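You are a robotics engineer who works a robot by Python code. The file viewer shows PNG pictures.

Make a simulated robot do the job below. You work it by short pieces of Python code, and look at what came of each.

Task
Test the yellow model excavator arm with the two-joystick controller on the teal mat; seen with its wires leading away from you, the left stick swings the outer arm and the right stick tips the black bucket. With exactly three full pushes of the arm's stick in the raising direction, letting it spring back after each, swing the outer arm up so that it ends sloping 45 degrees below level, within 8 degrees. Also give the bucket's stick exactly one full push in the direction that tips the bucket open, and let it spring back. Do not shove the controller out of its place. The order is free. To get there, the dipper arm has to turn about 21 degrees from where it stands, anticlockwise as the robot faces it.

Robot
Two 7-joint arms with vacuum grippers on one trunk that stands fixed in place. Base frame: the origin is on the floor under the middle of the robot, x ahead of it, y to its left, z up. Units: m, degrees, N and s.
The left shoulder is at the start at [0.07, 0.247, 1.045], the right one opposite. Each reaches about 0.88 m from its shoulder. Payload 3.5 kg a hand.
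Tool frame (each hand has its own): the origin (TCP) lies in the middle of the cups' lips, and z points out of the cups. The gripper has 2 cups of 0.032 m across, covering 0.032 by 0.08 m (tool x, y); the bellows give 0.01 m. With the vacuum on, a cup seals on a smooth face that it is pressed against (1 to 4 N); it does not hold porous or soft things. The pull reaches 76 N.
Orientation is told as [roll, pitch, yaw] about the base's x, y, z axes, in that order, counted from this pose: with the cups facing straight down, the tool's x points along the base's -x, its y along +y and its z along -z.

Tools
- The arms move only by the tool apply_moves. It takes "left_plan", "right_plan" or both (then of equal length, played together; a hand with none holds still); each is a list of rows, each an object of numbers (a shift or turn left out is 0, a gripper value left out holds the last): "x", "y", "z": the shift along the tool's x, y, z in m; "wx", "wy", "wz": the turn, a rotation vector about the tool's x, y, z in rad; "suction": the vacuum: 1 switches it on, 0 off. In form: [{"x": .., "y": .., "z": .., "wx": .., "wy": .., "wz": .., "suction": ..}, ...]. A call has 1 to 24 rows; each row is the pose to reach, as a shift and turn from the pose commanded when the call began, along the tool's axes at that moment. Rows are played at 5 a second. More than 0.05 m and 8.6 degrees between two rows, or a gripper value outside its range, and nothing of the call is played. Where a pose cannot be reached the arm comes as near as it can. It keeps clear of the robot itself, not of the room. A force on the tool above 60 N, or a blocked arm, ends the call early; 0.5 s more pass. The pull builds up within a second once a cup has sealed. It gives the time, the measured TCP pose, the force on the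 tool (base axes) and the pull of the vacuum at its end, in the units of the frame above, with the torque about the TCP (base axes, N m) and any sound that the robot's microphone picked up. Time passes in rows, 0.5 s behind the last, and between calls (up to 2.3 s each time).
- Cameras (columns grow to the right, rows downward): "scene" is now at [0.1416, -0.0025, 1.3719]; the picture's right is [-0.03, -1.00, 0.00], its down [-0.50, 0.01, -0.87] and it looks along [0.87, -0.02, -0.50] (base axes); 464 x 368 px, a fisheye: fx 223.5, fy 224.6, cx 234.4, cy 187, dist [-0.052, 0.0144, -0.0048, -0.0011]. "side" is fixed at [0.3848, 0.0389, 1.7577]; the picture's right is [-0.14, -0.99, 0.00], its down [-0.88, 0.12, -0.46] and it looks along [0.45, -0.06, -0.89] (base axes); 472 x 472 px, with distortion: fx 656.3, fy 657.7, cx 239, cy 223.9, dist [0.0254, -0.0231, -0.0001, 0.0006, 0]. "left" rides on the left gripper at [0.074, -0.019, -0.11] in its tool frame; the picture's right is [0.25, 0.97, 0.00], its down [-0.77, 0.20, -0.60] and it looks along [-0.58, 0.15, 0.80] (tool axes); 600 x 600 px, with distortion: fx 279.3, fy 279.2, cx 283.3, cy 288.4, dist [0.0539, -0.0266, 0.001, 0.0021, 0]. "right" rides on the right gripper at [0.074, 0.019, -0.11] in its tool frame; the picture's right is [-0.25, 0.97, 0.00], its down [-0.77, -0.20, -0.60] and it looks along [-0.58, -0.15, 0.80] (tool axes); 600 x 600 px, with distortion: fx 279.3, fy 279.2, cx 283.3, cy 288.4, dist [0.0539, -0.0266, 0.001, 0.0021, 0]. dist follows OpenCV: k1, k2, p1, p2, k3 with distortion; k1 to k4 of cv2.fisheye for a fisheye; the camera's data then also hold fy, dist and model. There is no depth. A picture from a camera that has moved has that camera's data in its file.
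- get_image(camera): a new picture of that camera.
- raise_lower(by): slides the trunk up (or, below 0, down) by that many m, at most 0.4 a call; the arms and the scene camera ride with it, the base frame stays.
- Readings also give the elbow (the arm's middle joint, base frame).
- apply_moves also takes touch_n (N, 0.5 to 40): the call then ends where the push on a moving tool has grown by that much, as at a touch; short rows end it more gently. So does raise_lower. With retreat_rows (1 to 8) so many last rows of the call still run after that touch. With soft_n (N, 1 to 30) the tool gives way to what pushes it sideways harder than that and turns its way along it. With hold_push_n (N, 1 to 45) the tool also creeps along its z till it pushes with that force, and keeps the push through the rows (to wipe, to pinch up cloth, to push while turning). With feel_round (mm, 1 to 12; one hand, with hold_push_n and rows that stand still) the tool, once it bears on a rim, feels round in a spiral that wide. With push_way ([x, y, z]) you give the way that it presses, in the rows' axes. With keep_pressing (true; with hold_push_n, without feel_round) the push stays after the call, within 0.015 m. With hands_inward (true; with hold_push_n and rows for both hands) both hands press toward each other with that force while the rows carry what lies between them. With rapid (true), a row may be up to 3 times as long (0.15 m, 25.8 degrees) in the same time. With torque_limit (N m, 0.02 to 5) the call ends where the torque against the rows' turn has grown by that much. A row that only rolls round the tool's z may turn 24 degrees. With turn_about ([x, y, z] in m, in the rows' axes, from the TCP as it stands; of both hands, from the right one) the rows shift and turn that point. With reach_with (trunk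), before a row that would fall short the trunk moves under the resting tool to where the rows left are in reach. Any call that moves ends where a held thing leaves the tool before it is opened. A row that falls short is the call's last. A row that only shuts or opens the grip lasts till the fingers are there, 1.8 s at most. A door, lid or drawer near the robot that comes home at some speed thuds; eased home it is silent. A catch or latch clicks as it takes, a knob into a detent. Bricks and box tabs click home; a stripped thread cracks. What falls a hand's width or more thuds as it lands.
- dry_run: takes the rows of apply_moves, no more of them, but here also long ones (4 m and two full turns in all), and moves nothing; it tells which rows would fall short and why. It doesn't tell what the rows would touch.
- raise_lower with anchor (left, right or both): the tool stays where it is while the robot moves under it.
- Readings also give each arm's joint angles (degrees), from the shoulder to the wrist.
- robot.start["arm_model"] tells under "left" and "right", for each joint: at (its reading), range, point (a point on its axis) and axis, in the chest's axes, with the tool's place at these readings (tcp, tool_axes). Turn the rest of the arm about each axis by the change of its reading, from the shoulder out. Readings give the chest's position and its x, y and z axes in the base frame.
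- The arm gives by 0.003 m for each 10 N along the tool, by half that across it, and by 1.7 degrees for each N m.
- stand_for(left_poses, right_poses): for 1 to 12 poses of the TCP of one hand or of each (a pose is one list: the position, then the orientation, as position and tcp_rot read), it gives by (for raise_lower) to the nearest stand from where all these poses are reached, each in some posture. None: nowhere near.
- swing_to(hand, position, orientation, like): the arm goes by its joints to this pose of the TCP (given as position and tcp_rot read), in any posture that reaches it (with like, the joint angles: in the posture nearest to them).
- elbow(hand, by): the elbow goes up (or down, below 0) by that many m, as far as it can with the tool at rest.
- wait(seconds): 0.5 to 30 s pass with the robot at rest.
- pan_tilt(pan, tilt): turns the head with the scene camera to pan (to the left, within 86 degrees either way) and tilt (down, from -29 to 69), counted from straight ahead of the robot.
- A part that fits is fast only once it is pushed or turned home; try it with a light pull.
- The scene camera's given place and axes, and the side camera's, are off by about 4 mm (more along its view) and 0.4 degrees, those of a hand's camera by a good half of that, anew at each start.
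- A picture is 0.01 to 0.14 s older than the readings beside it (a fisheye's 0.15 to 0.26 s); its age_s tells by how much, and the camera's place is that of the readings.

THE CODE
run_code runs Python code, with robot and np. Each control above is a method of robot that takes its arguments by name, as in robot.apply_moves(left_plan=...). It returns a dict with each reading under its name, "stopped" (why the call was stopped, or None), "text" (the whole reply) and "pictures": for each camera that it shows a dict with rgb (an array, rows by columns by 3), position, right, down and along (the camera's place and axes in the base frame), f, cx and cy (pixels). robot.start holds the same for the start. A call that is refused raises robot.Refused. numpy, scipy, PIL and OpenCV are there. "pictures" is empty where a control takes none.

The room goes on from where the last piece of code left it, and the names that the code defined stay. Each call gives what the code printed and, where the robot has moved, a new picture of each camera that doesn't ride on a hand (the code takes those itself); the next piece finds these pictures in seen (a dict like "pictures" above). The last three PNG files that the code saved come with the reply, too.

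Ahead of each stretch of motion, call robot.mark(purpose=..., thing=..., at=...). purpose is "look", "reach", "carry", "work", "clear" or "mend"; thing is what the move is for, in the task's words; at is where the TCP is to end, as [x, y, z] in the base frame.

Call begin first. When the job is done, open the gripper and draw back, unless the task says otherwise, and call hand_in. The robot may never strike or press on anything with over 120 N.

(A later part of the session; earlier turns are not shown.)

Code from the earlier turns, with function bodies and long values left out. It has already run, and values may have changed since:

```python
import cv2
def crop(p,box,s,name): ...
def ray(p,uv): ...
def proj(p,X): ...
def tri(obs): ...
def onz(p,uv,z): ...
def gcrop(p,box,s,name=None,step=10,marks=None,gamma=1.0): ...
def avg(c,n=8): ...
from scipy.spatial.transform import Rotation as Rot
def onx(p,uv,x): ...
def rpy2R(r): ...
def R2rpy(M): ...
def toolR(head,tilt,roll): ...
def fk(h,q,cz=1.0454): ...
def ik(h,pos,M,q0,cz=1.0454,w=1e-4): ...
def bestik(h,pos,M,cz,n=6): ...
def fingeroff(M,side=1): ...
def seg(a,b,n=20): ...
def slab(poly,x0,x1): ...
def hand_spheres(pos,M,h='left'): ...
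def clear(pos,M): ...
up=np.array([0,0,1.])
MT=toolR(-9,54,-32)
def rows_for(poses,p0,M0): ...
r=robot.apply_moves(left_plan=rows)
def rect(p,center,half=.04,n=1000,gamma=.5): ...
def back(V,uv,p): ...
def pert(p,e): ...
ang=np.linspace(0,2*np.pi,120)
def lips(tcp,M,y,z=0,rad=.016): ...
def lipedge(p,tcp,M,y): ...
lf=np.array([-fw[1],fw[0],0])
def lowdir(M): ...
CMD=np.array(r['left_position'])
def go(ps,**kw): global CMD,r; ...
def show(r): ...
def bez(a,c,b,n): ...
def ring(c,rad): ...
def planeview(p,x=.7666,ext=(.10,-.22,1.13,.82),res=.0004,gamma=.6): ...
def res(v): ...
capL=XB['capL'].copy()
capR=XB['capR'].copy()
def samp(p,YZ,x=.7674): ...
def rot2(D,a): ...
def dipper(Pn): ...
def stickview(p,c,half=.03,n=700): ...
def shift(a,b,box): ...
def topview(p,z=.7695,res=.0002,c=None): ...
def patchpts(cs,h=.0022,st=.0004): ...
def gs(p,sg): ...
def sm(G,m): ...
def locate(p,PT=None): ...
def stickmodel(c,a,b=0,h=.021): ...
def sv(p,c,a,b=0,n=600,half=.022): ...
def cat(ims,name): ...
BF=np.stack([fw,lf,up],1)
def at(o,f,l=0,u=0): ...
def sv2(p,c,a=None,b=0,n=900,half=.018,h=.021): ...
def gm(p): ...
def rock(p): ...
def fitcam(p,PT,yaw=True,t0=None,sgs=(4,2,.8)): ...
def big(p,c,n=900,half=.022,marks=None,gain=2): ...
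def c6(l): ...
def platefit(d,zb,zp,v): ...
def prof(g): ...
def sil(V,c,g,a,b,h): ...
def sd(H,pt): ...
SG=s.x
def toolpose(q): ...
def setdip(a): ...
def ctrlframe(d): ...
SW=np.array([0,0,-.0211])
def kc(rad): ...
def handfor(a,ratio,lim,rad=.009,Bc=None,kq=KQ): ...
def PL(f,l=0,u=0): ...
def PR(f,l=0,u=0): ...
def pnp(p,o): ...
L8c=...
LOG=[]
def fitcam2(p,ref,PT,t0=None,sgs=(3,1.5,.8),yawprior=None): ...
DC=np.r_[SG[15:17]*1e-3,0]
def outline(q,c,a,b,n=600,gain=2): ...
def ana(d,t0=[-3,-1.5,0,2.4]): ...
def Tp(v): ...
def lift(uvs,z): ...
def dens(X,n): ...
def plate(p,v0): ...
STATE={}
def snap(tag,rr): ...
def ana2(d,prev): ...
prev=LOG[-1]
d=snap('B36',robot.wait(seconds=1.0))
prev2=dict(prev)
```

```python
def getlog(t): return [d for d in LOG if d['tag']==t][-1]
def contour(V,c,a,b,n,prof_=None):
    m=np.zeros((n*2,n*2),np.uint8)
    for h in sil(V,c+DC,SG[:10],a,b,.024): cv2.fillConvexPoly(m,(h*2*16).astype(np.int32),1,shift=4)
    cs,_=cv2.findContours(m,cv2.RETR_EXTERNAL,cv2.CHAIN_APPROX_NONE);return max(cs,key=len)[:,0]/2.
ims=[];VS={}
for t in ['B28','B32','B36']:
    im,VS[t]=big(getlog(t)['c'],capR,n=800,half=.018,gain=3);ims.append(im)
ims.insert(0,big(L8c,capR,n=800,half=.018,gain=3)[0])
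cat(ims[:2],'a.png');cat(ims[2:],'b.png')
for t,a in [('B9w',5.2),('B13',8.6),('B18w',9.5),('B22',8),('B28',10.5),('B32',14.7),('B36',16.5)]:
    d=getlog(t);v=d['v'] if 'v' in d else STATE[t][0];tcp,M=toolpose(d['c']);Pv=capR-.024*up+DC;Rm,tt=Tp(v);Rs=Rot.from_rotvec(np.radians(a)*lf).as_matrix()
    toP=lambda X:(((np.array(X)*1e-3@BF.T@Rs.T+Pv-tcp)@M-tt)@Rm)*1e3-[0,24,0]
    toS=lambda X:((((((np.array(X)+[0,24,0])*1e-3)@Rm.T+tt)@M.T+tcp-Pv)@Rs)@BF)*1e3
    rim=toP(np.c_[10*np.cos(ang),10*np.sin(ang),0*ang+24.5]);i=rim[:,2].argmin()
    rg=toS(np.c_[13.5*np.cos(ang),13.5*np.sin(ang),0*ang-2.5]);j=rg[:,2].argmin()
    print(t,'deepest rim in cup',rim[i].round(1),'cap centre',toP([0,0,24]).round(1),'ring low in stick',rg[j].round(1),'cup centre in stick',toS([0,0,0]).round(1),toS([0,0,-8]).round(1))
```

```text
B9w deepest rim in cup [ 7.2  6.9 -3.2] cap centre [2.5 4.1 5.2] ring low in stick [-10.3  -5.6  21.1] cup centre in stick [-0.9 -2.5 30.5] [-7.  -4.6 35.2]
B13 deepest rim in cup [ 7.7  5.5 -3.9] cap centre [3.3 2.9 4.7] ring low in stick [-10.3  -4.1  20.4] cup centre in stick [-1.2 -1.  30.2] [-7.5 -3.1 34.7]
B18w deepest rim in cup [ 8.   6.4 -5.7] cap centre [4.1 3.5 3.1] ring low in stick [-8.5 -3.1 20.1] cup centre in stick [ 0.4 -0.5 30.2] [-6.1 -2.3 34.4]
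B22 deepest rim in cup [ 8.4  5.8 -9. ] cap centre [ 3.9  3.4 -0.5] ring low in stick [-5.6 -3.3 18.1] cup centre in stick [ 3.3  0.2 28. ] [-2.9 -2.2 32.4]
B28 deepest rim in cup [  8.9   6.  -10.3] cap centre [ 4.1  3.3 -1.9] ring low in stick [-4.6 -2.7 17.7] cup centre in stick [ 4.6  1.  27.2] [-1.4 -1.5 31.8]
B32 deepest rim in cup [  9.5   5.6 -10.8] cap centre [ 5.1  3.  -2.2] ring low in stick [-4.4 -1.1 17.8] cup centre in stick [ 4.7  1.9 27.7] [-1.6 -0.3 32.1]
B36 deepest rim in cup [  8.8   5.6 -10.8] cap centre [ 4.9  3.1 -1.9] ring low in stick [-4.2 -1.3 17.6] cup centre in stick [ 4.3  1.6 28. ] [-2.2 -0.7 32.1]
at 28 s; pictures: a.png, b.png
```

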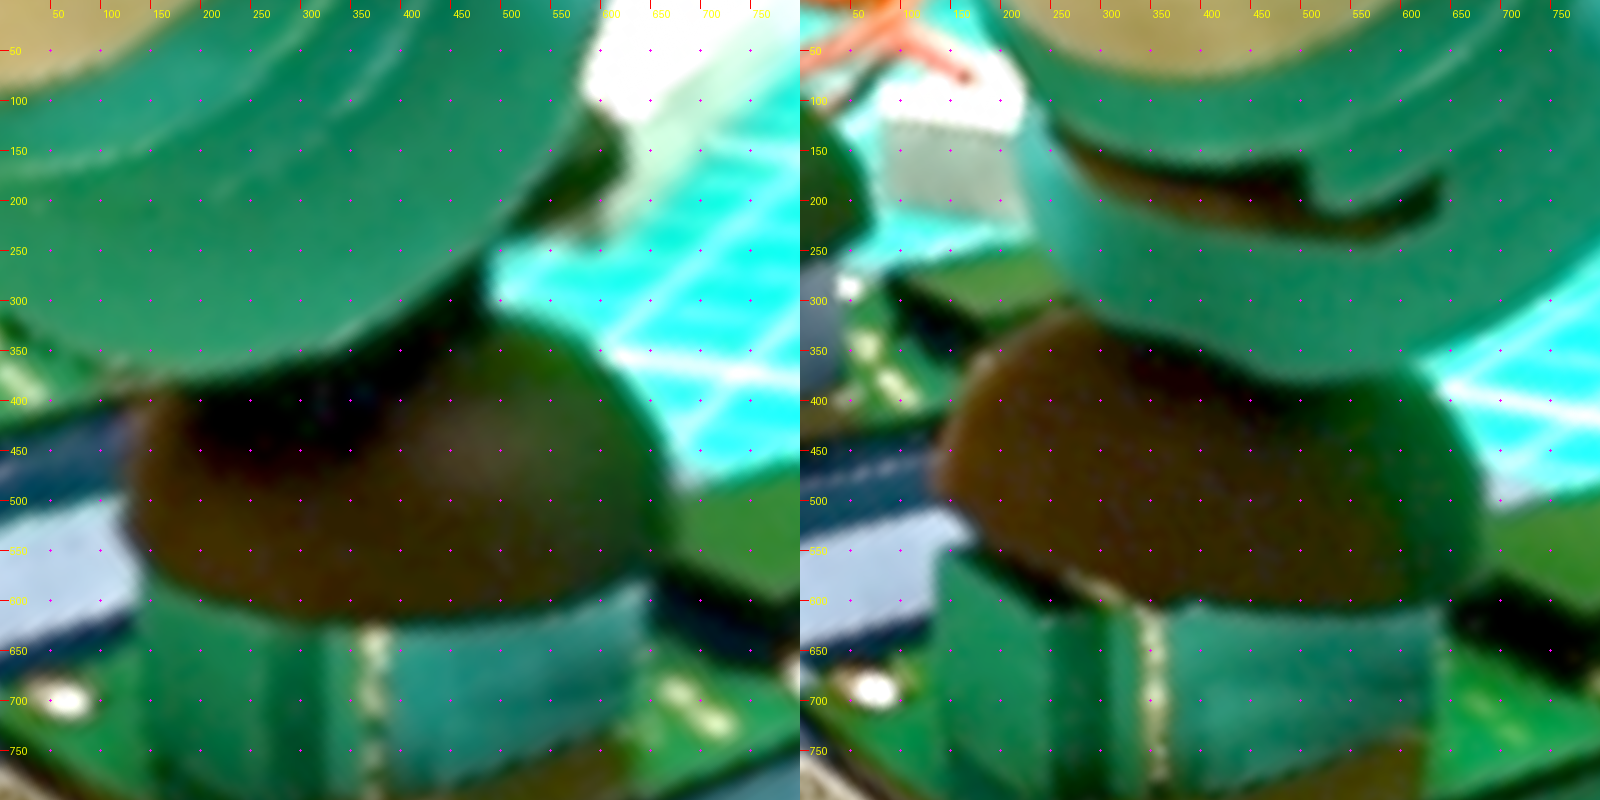

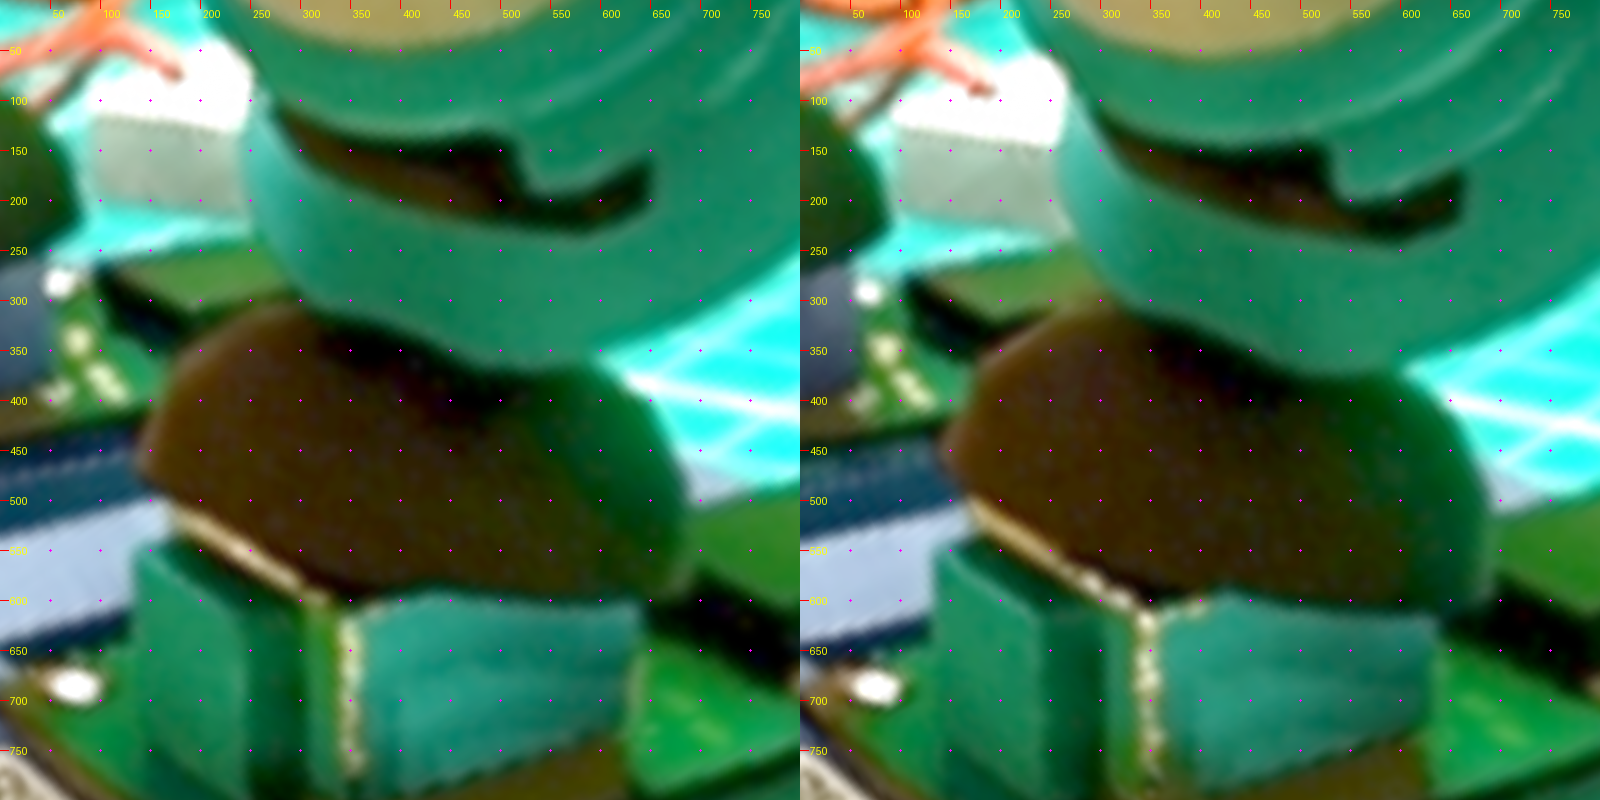

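```python
prev=LOG[-1];print(clear(PR(40,3.4,-11.7),MT))
go([PR(38,2.8,-10.9),PR(40,3.4,-11.7)]);d=snap('B40',robot.wait(seconds=1.0));d['left']=avg('left',6)
prev2=dict(prev);prev2['v']=prev['v']+[2,.5,1.2]
ana2(d,prev2)
cat([outline(prev['c'],capR,15.5,-1),outline(d['c'],capR,20,0),gcrop(d['left'],(290,180,490,380),3,gamma=.5,step=20)],'a.png')
cat([big(x['c'],capR,n=800,half=.018,gain=3)[0] for x in (prev,d)],'b.png')
print(shift(prev['side'],d['side'],(280,245,335,275)))
```

```text
{'boom': 0.063, 'boomface': 0.085, 'dipper': 0.039, 'bucket': 0.019, 'vice': 0.095, 'table': 0.014}
B40 30.0 F [-2.36  0.4   5.2 ] [0.16, 0.2, 0.0] None []
B40 ctrl moved [ 3.6 -4.8  0.4  4.6] hand [ 28.6   3.5 -11. ] rock [-2.   2.5]
   plate [-11.08   5.47   7.71]
[-0.0132 -0.0173]
at 30 s; pictures: scene, side, a.png, b.png
```

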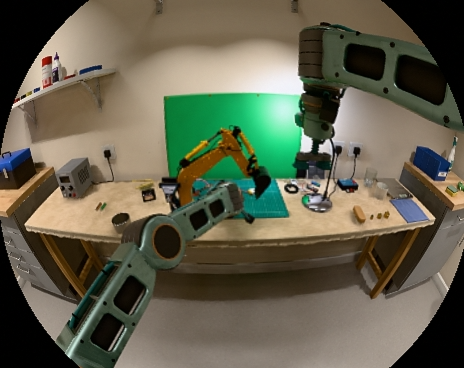

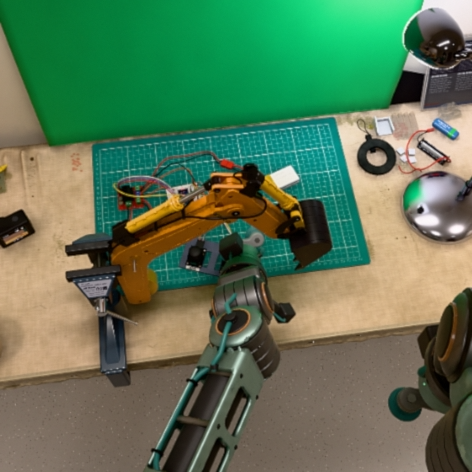

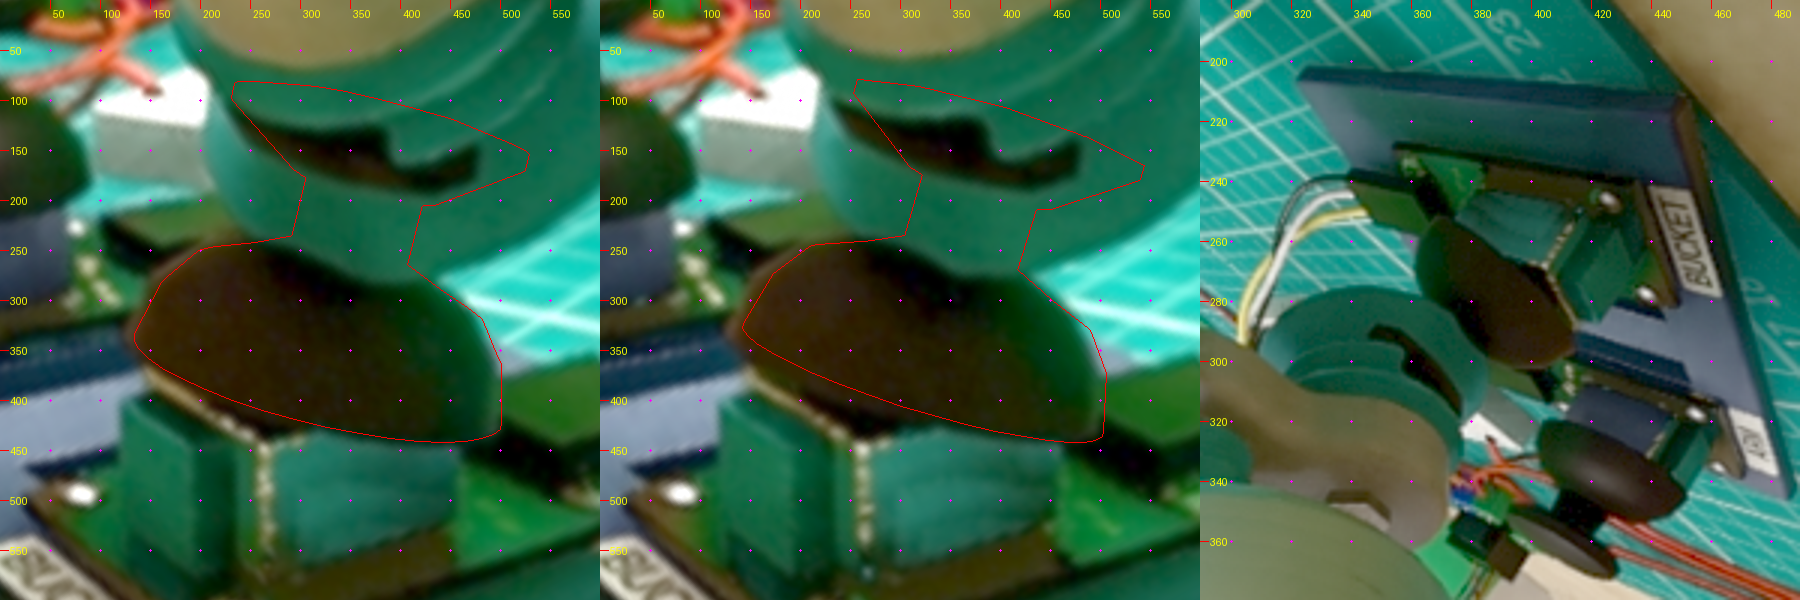

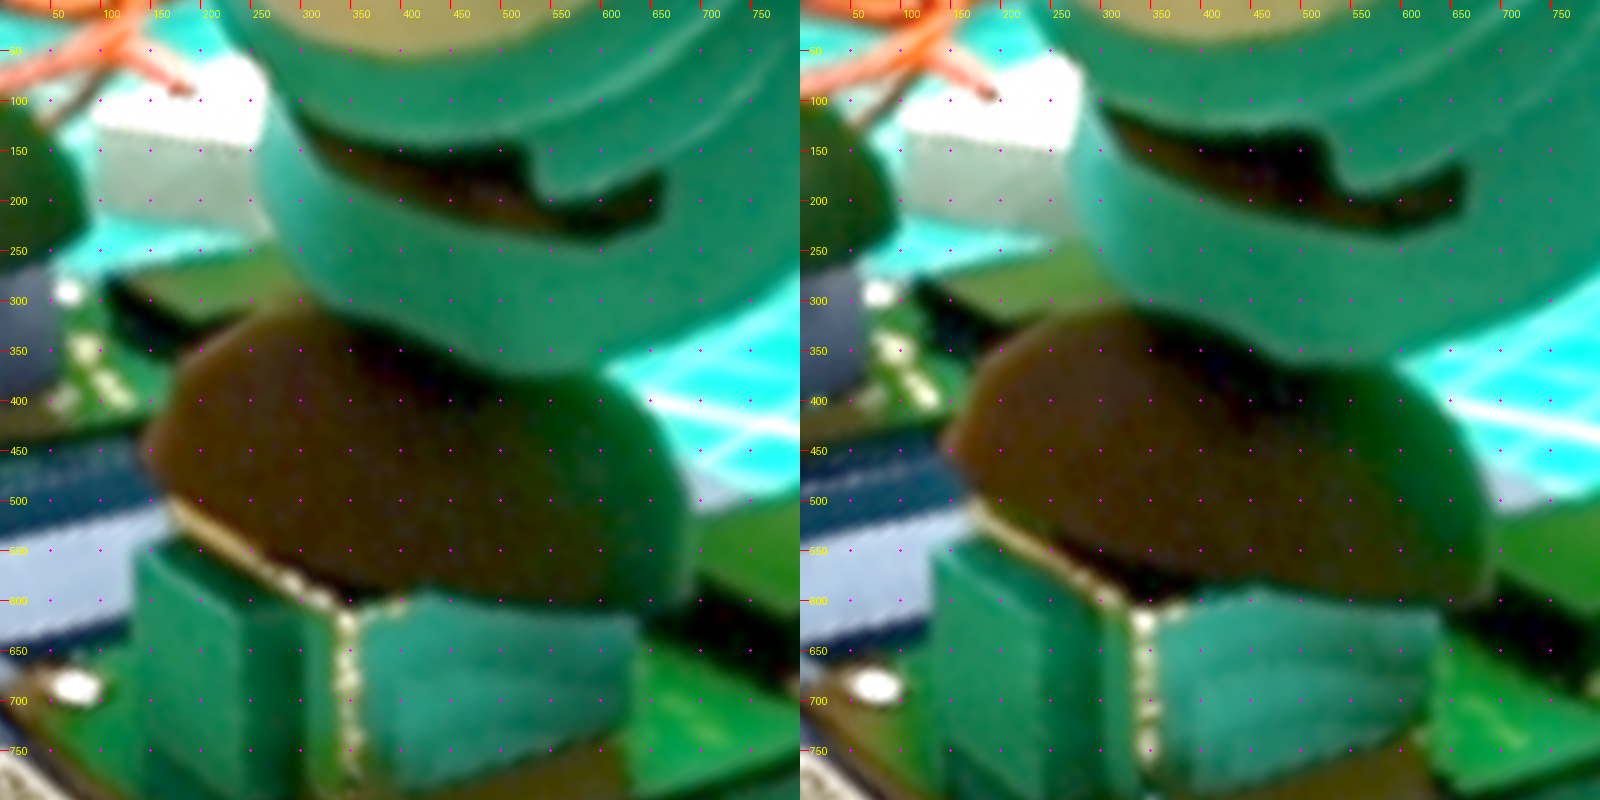

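```python
WS=[robot.wait(seconds=.5) for i in range(14)]
Fm=np.mean([x['left_mean force'] for x in WS],0);Tm=np.array([x['left_torque'] for x in WS]+[d['T']])
print(WS[-1]['clock'],Fm@BF,Tm.mean(0)@BF,Tm.std(0),(np.array(WS[-1]['left_position'])-CMD)*1e3)
prev=LOG[-1];d=snap('B40w',WS[-1]);d['left']=avg('left',6)
prev2=dict(prev);prev2['v']=prev['v']+[2,0,-.4];ana2(d,prev2)
def pivotmoment(d,F,T):
    Rz=Rot.from_euler('z',d['tc'][3],degrees=True).as_matrix();tcp,M=toolpose(d['c']);F=Rz@F;T=Rz@T
    return -(T+np.cross(tcp-(capR-.024*up+DC),F))@BF*1e3, M.T@(T+np.cross(-M@(SW+[0,0,-d['v'][2]*1e-3]),F))*1e3,M.T@F
print('moment on stick (fw,lf,up), on swivel, force in tool',*pivotmoment(d,Fm,Tm.mean(0)))
for t in ['B22','B28','B32','B36','B40']:
    x=getlog(t);print(t,*pivotmoment(x,BF@x['F'],np.array(x['T'])))
cat([big(x['c'],capR,n=800,half=.018,gain=3)[0] for x in (prev,d)],'b.png')
```

```text
37.1 [-2.0743  0.5271  5.22  ] [0.0781 0.245  0.016 ] [0.017  0.0213 0.0158] [-1.6083 -0.7323  2.4047]
B40w 37.1 F [-1.76  0.42  4.98] [0.13, 0.18, 0.01] None []
B40w ctrl moved [ 3.7 -4.8  0.4  4.7] hand [ 28.3   3.2 -10.9] rock [4.  4.4]
   plate [-11.04   5.75   7.61]
moment on stick (fw,lf,up), on swivel, force in tool [11.175  18.5891 -7.4677] [-173.8004   37.5033  105.5334] [-3.2242 -0.721  -4.574 ]
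B22 [-12.0721  21.6432 -16.5999] [-28.5239 -22.3179   5.4774] [-0.0617  0.351  -0.4055]
B28 [-3.5554 37.4714 -6.3213] [-63.2879  -2.7933  17.1767] [-0.6854 -0.1586 -1.9861]
B32 [-10.2012  44.2086   9.4281] [-87.2848  11.6812  49.8632] [-1.3639 -0.5472 -3.0173]
B36 [ 50.2952  71.1813 -58.1079] [-154.9069   -5.9302   22.6076] [-2.2667  0.4769 -3.8629]
B40 [22.5217 23.787  16.9691] [-161.4583   60.9087  103.0929] [-3.0301 -0.6513 -4.815 ]
at 37 s; pictures: scene, side, b.png
```

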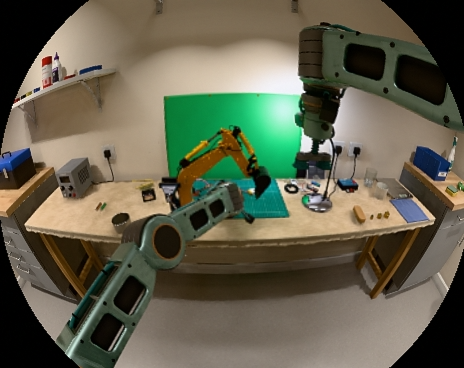

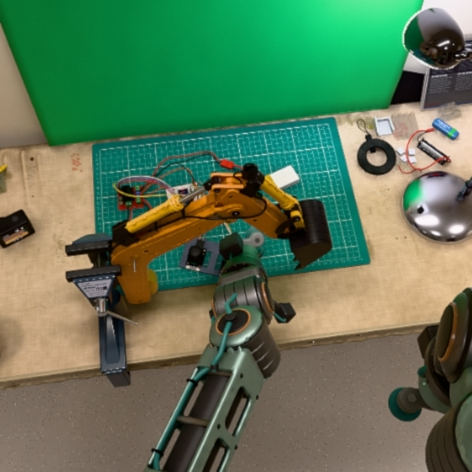

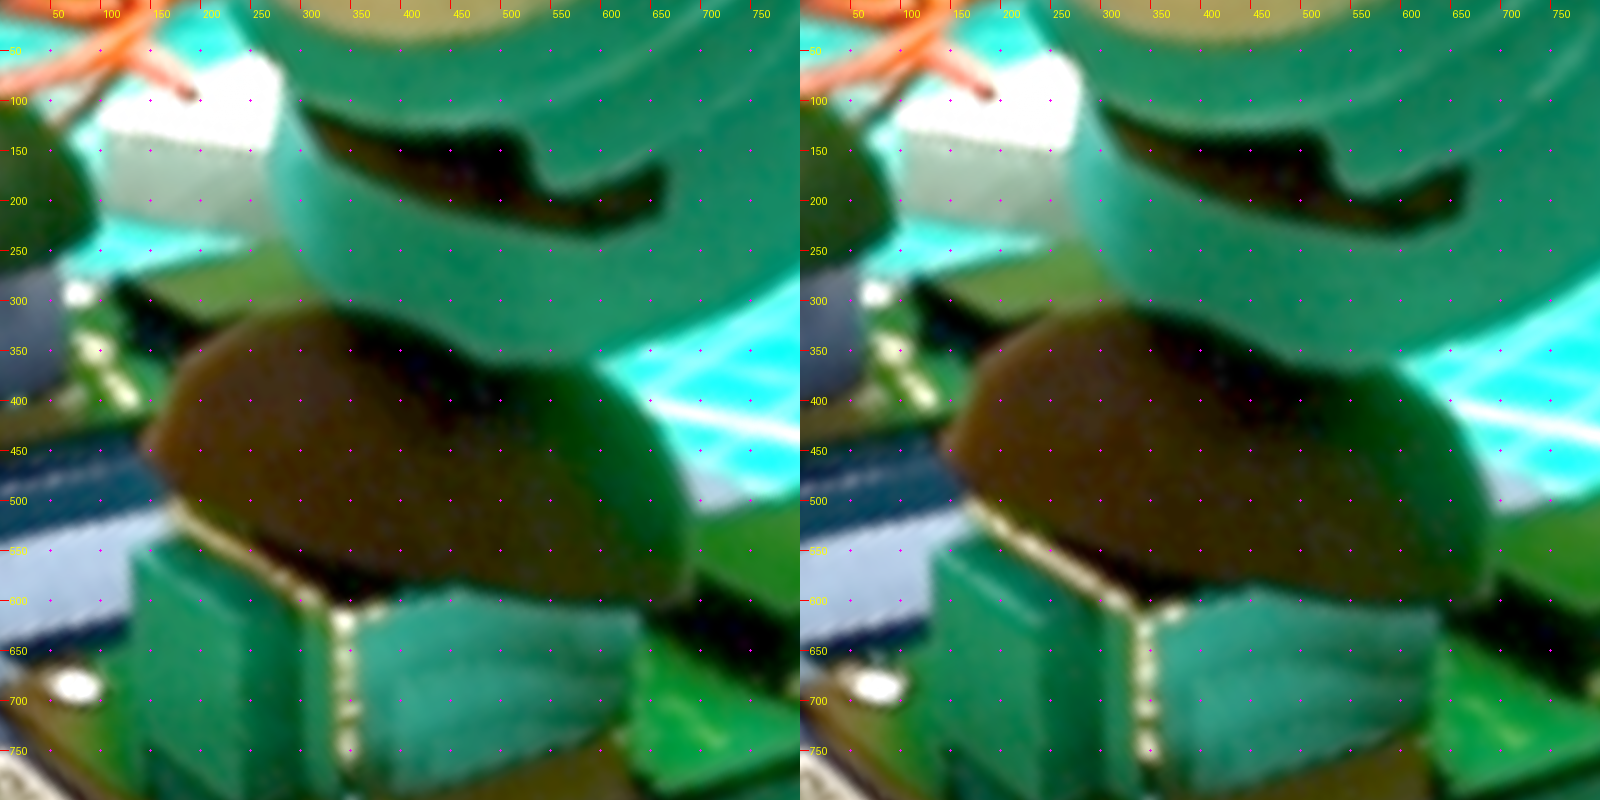

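```python
def worldframe(d):
    t=d['tc'];Rz=Rot.from_euler('z',t[3],degrees=True).as_matrix()
    W=lambda X:Rz.T@(X-capL-BF@t[:3]*1e-3)+capL
    return W(capL-.024*up+DC),W(capR-.024*up+DC),Rz.T@BF
d=LOG[-1];_,_,BW=worldframe(d)
rel=BW@((toolpose(d['c'])[0]-(capR-.024*up+DC))@BF)
PVC=CMD-rel;print(d['tc'],rel,PVC)
def turned(a,sh=(0,0,0)):
    Ra=Rot.from_rotvec(np.radians(a)*BW[:,1]).as_matrix();return PVC+Ra@rel+BW@np.array(sh)*1e-3,Ra@MT
for a in (0,4,8,12):
    p,M=turned(a);print(a,p,clear(p,M),ik('left',p,M,np.array(WS[-1]['left_joint angles']),.9457)[0].round(0))
print(robot.dry_run(left_plan=rows_for([turned(a) for a in (2,4,6,8,10,12)],CMD,MT))['text'])
gcrop(avg('right'),(300,180,600,500),3,'a.png',gamma=.6,step=50)
```

```text
[-8.2779  2.9357 -1.095  -2.0943] [ 0.029  -0.0286  0.0309] [ 0.8102 -0.0026  0.7706]
0 [ 0.8392 -0.0312  0.8015] {'boom': 0.063, 'boomface': 0.085, 'dipper': 0.039, 'bucket': 0.019, 'vice': 0.095, 'table': 0.014} [104. -16.  35.  36.  29.  -6.  10.]
4 [ 0.8411 -0.032   0.7988] {'boom': 0.054, 'boomface': 0.076, 'dipper': 0.027, 'bucket': 0.017, 'vice': 0.095, 'table': 0.013} [101. -19.  31.  26.  30. -16.   9.]
8 [ 0.8428 -0.0327  0.7959] {'boom': 0.046, 'boomface': 0.068, 'dipper': 0.015, 'bucket': 0.014, 'vice': 0.095, 'table': 0.011} [ 99. -23.  11.  19.  20. -30.  25.]
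12 [ 0.8444 -0.0333  0.793 ] {'boom': 0.038, 'boomface': 0.061, 'dipper': 0.003, 'bucket': 0.004, 'vice': 0.097, 'table': 0.009} [ 93. -23. -15.   8.  -3. -44.  52.]
left hand would fall short: row 6 (row 6: joint 2 at its end (1 is at the shoulder); short by 0.003 m and 4.0 degrees; no clear posture reaches the last pose from here; with reach_with the robot looks for a place from which the rows are in reach)
at 37 s; pictures: scene, side, a.png
```

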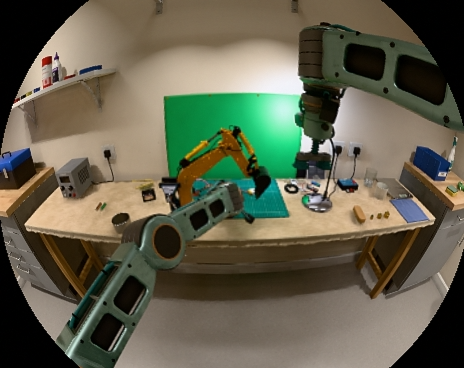

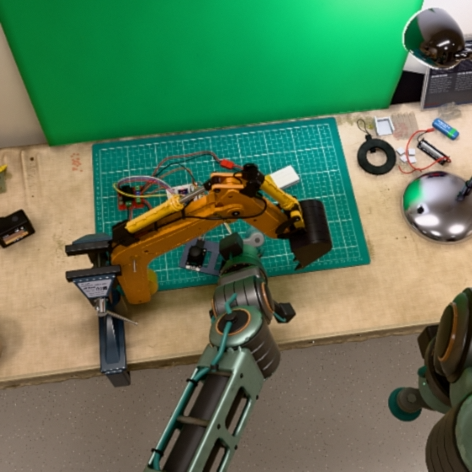

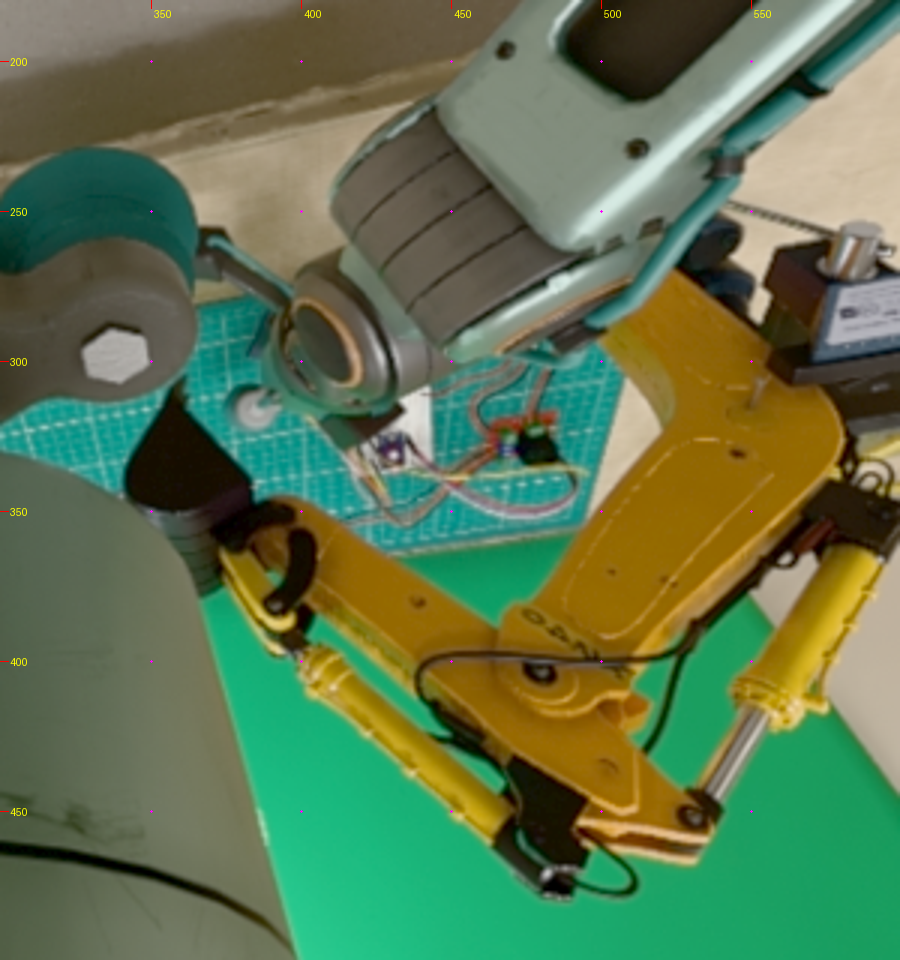

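```python
MC=MT.copy()
def gop(poses,**kw):
    global CMD,MC,r
    r=robot.apply_moves(left_plan=rows_for(poses,CMD,MC),**kw)
    if r['stopped']: CMD,MC=np.array(r['left_position']),rpy2R(r['left_tcp_rot']);print('STOPPED',r['stopped'])
    else: CMD,MC=np.array(poses[-1][0]),poses[-1][1]
    return r
def holdmean(n):
    WS=[robot.wait(seconds=.5) for i in range(n)];o=dict(WS[-1])
    o['left_mean force']=np.mean([x['left_mean force'] for x in WS],0);o['left_torque']=np.mean([x['left_torque'] for x in WS],0);return o
prev=LOG[-1]
robot.mark(purpose='work',thing="the bucket's stick: one full push in the direction that tips the bucket open",at=[float(v) for v in turned(7,(.7,0,0))[0]])
gop([turned(a,(a/10,0,0)) for a in (1,2.5,4.2,5.8,7)]);d=snap('T7',holdmean(3));d['left']=avg('left',6)
prev2=dict(prev);prev2['v']=prev['v']+[2,0,-.4];ana2(d,prev2);print(pivotmoment(d,BF@d['F'],d['T']),r['left_joint angles'],r['left_tcp_rot'],R2rpy(MC))
cat([outline(prev['c'],capR,16,0),outline(d['c'],capR,20,0),gcrop(d['left'],(290,180,490,380),3,gamma=.5,step=20)],'a.png')
cat([big(x['c'],capR,n=800,half=.018,gain=3)[0] for x in (prev,d)],'b.png')
print(shift(prev['side'],d['side'],(280,245,335,275)))
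```

```text
T7 39.9 F [-2.77  0.58  4.18] [0.1233 0.14   0.0167] None []
T7 ctrl moved [ 4.8 -6.3  0.5  5.1] hand [ 32.1   4.8 -15.7] rock [0.7 3.6]
   plate [-10.89   7.67   7.35]
(array([14.0482, 69.222 , -8.2002]), array([-164.2376,   38.2349,   66.2896]), array([-1.8987,  0.5477, -4.6492])) [96.5, -23.4, 15.1, 14.4, 25.0, -30.6, 18.8] [-28.0, -39.6, 32.6] [-28.2073 -39.5774  32.5156]
[ 0.0005 -0.0316]
at 40 s; pictures: scene, side, a.png, b.png
```

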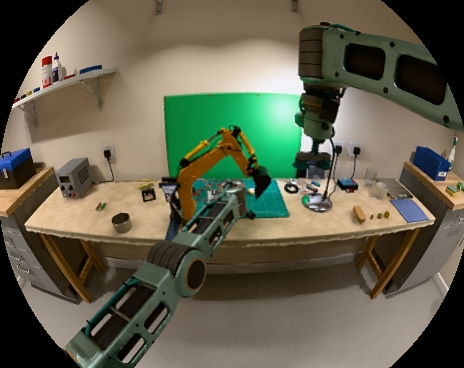

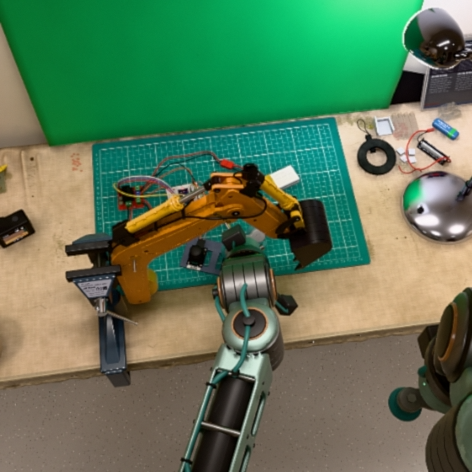

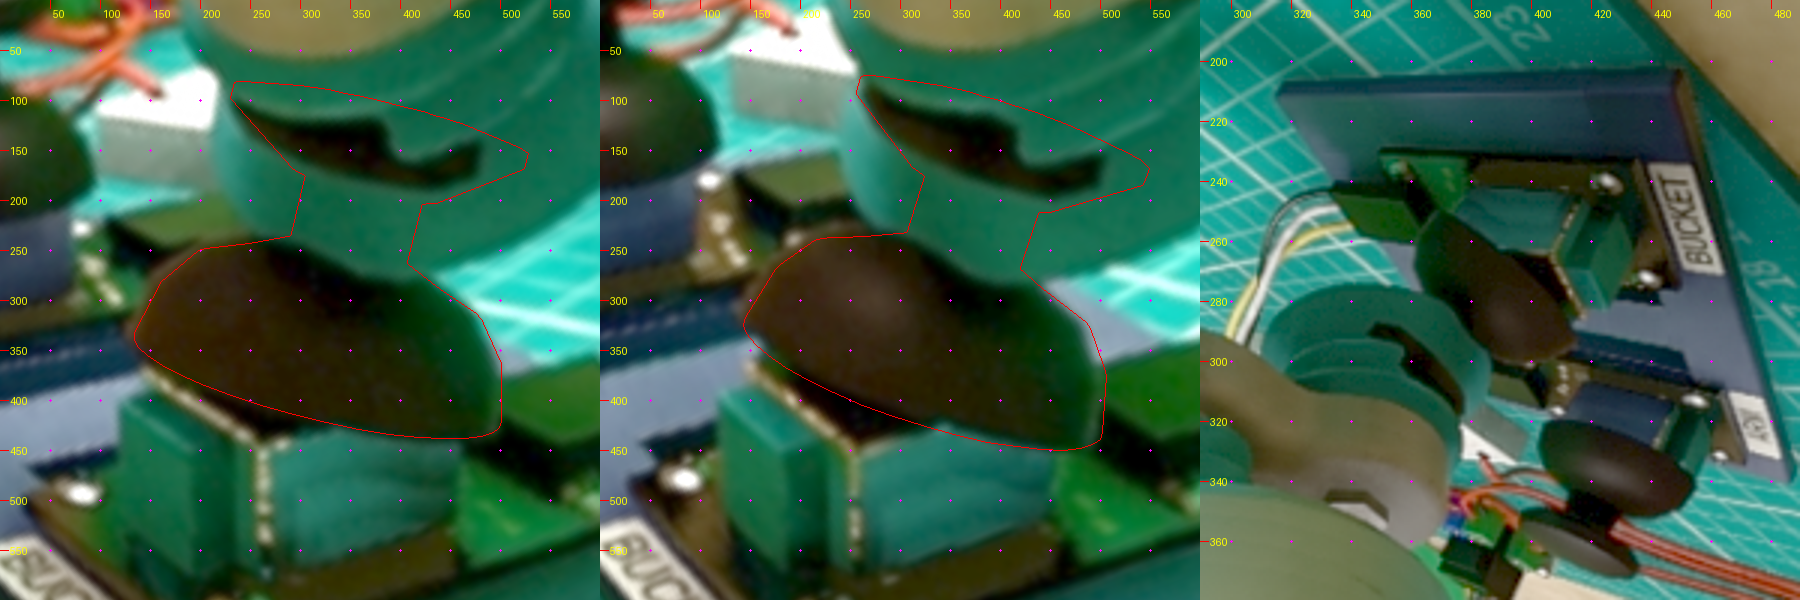

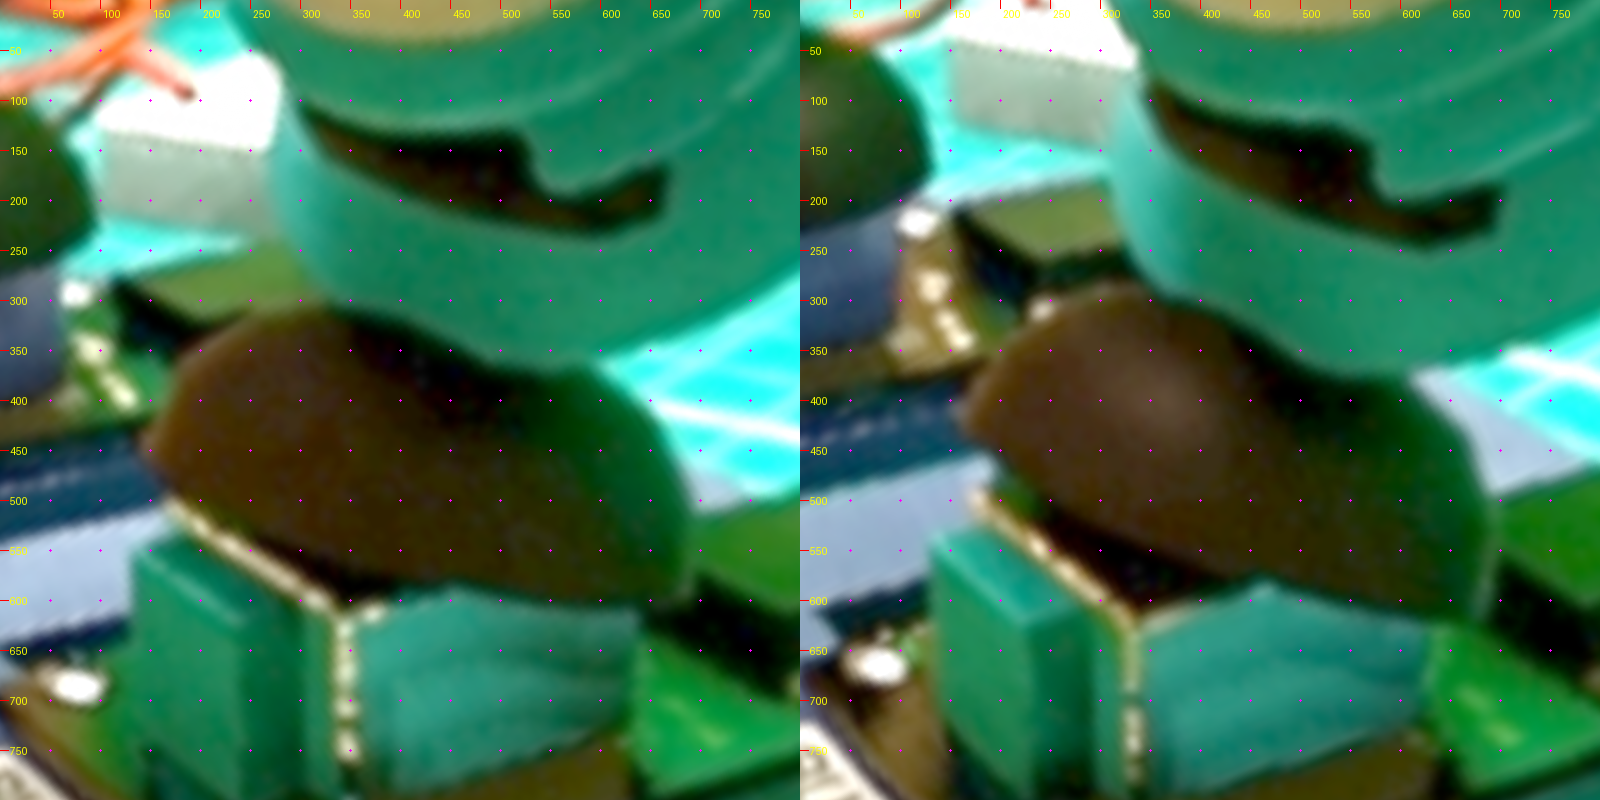

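```python
d=LOG[-1];_,_,BW=worldframe(d)
relK=BW@((toolpose(d['c'])[0]-(capR-.024*up+DC))@BF-np.array([.002,0,.019]))
K0=CMD-relK;M7=MC.copy()
def step(s):
    Ra=Rot.from_euler('z',-7*s,degrees=True).as_matrix()
    return K0+Ra@relK+BW@np.array([2.5*s*s,1.2*s,-2.2*s**.7])*1e-3,Ra@M7
ps=[step(s) for s in (.15,.35,.6,.82,1)]
txt=robot.dry_run(left_plan=rows_for(ps,CMD,MC))['text'];print(txt,clear(*ps[-1]))
if 'every row' in txt:
    prev=d
    robot.mark(purpose='work',thing="the bucket's stick: one full push in the direction that tips the bucket open",at=[float(v) for v in ps[-1][0]])
    gop(ps);d=snap('T8',holdmean(4));d['left']=avg('left',6)
    prev2=dict(prev);prev2['v']=prev['v']+[2,0,.8];ana2(d,prev2);print(pivotmoment(d,BF@d['F'],d['T']),r['left_joint angles'],r['left_tcp_rot'],R2rpy(MC))
    cat([outline(prev['c'],capR,21,.5),outline(d['c'],capR,24,0),gcrop(d['left'],(290,180,490,380),3,gamma=.5,step=20)],'a.png')
    cat([big(x['c'],capR,n=800,half=.018,gain=3)[0] for x in (prev,d)],'b.png')
    print(shift(prev['side'],d['side'],(280,245,335,275)))
```

```text
every row is in reach {'boom': 0.041, 'boomface': 0.064, 'dipper': 0.024, 'bucket': 0.018, 'vice': 0.082, 'table': 0.009}
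T8 43.4 F [-2.38  0.76  5.  ] [0.175  0.15   0.0225] None []
T8 ctrl moved [ 5.2 -6.6  0.6  5. ] hand [ 32.1   2.3 -17.1] rock [-21.3  -3.9]
   plate [-10.67   9.69   8.63]
(array([ -2.3376,  60.5591, -20.0164]), array([-185.0629,   37.7017,   82.525 ]), array([-2.4667,  0.0005, -5.0144])) [101.4, -19.8, 18.6, 25.4, 18.1, -25.9, 16.3] [-27.6, -39.7, 25.2] [-28.2073 -39.5774  25.5156]
[-0.0056 -0.0133]
at 43 s; pictures: scene, side, a.png, b.png
```

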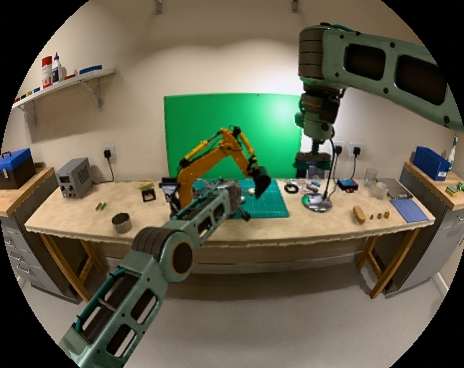

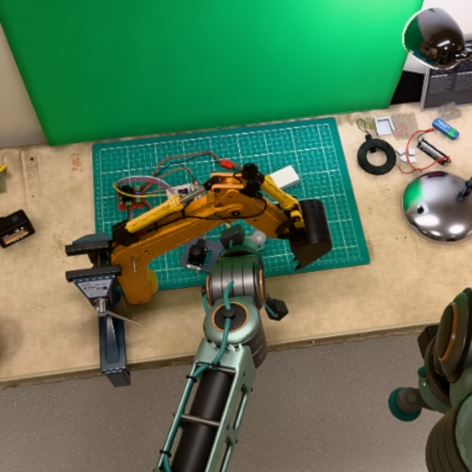

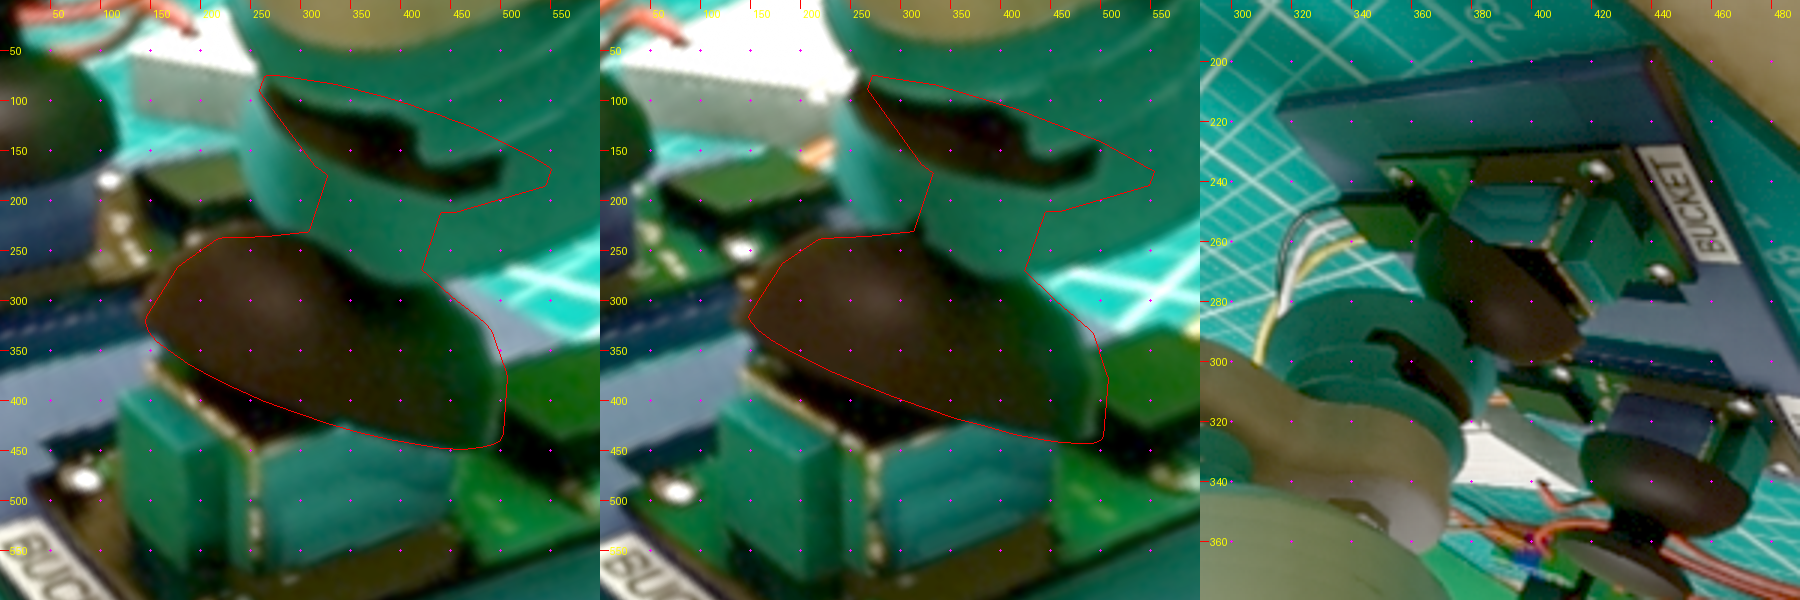

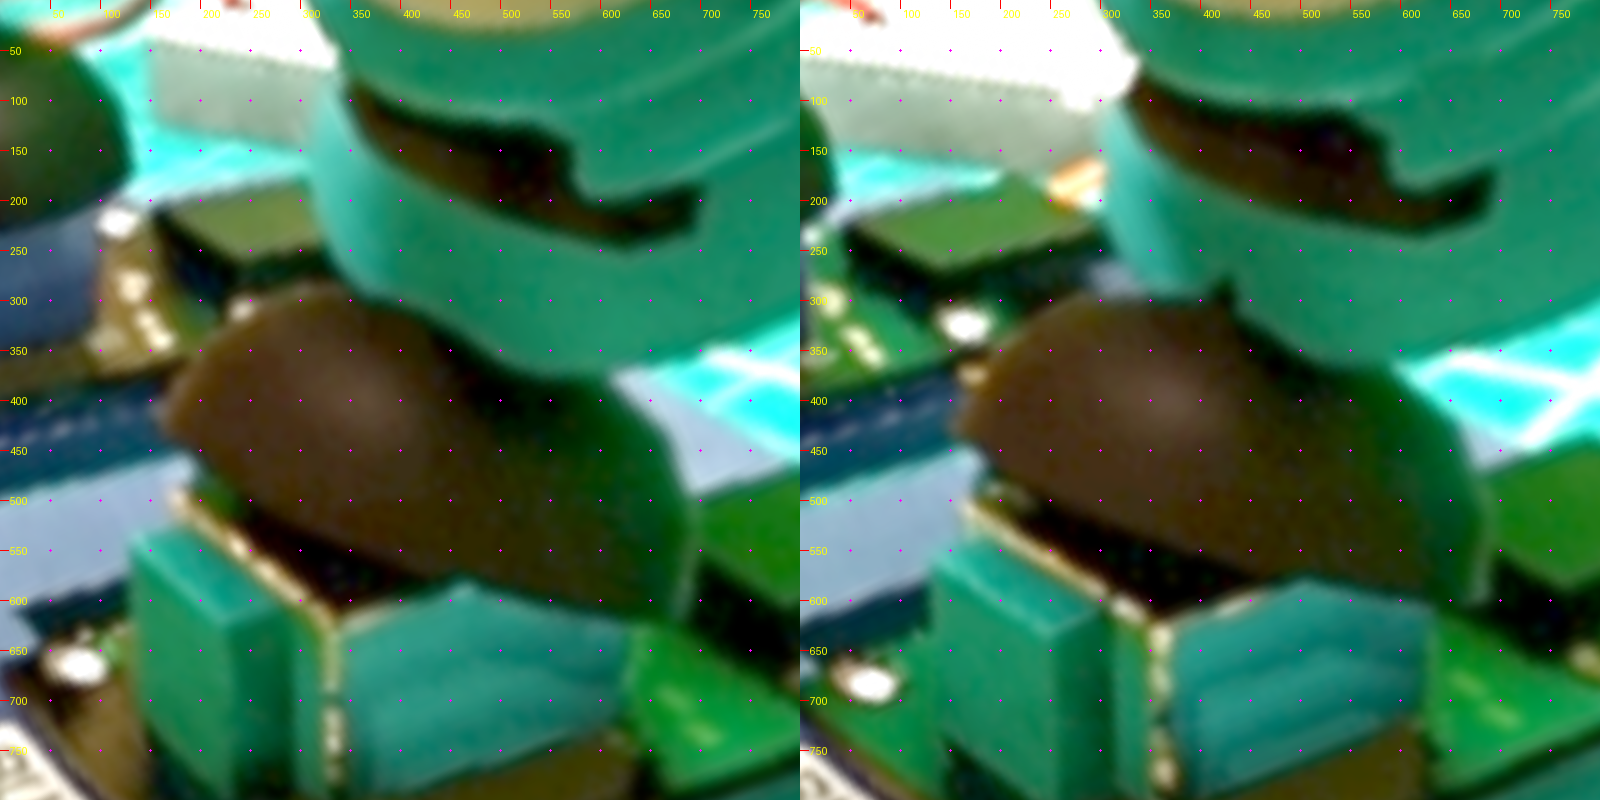

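```python
d=LOG[-1];_,_,BW=worldframe(d)
relK=BW@((toolpose(d['c'])[0]-(capR-.024*up+DC))@BF-np.array([.003,0,.019]))
K0=CMD-relK;M7=MC.copy()
def step(s):
    Ra=Rot.from_euler('z',-3*s,degrees=True).as_matrix()@Rot.from_rotvec(np.radians(1*s)*BW[:,1]).as_matrix()
    return K0+Ra@relK+BW@np.array([3.5*s,.4*s,-1.4*s**.7])*1e-3,Ra@M7
ps=[step(s) for s in (.25,.55,.82,1)]
txt=robot.dry_run(left_plan=rows_for(ps,CMD,MC))['text'];print(txt,clear(*ps[-1]))
if 'every row' in txt:
    prev=d
    robot.mark(purpose='work',thing="the bucket's stick: one full push in the direction that tips the bucket open",at=[float(v) for v in ps[-1][0]])
    gop(ps);d=snap('T9',holdmean(4));d['left']=avg('left',6)
    prev2=dict(prev);prev2['v']=prev['v']+[2,.5,.8];ana2(d,prev2);print(pivotmoment(d,BF@d['F'],d['T']),r['left_joint angles'],r['left_tcp_rot'],R2rpy(MC))
    cat([outline(prev['c'],capR,23,.5),outline(d['c'],capR,25,0),gcrop(d['left'],(290,180,490,380),3,gamma=.5,step=20)],'a.png')
    cat([big(x['c'],capR,n=800,half=.018,gain=3)[0] for x in (prev,d)],'b.png')
    print(shift(prev['side'],d['side'],(280,245,335,275)))
```

```text
every row is in reach {'boom': 0.036, 'boomface': 0.06, 'dipper': 0.022, 'bucket': 0.018, 'vice': 0.077, 'table': 0.007}
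T9 46.5 F [-3.26 -0.29  5.05] [0.1675 0.1625 0.1025] None []
T9 ctrl moved [ 6.9 -6.   0.3  4.7] hand [ 32.2   0.4 -18.4] rock [2.7 7.8]
   plate [-10.57  11.77  10.49]
(array([ -4.5083,  72.4245, -36.1378]), array([-215.9913,   63.4892,   10.8048]), array([-1.2779, -0.5082, -5.8614])) [99.5, -19.8, 17.3, 21.5, 15.6, -29.5, 14.8] [-26.6, -39.0, 21.7] [-27.2532 -38.9035  21.9121]
[-0.0293 -0.0249]
at 47 s; pictures: scene, side, a.png, b.png
```

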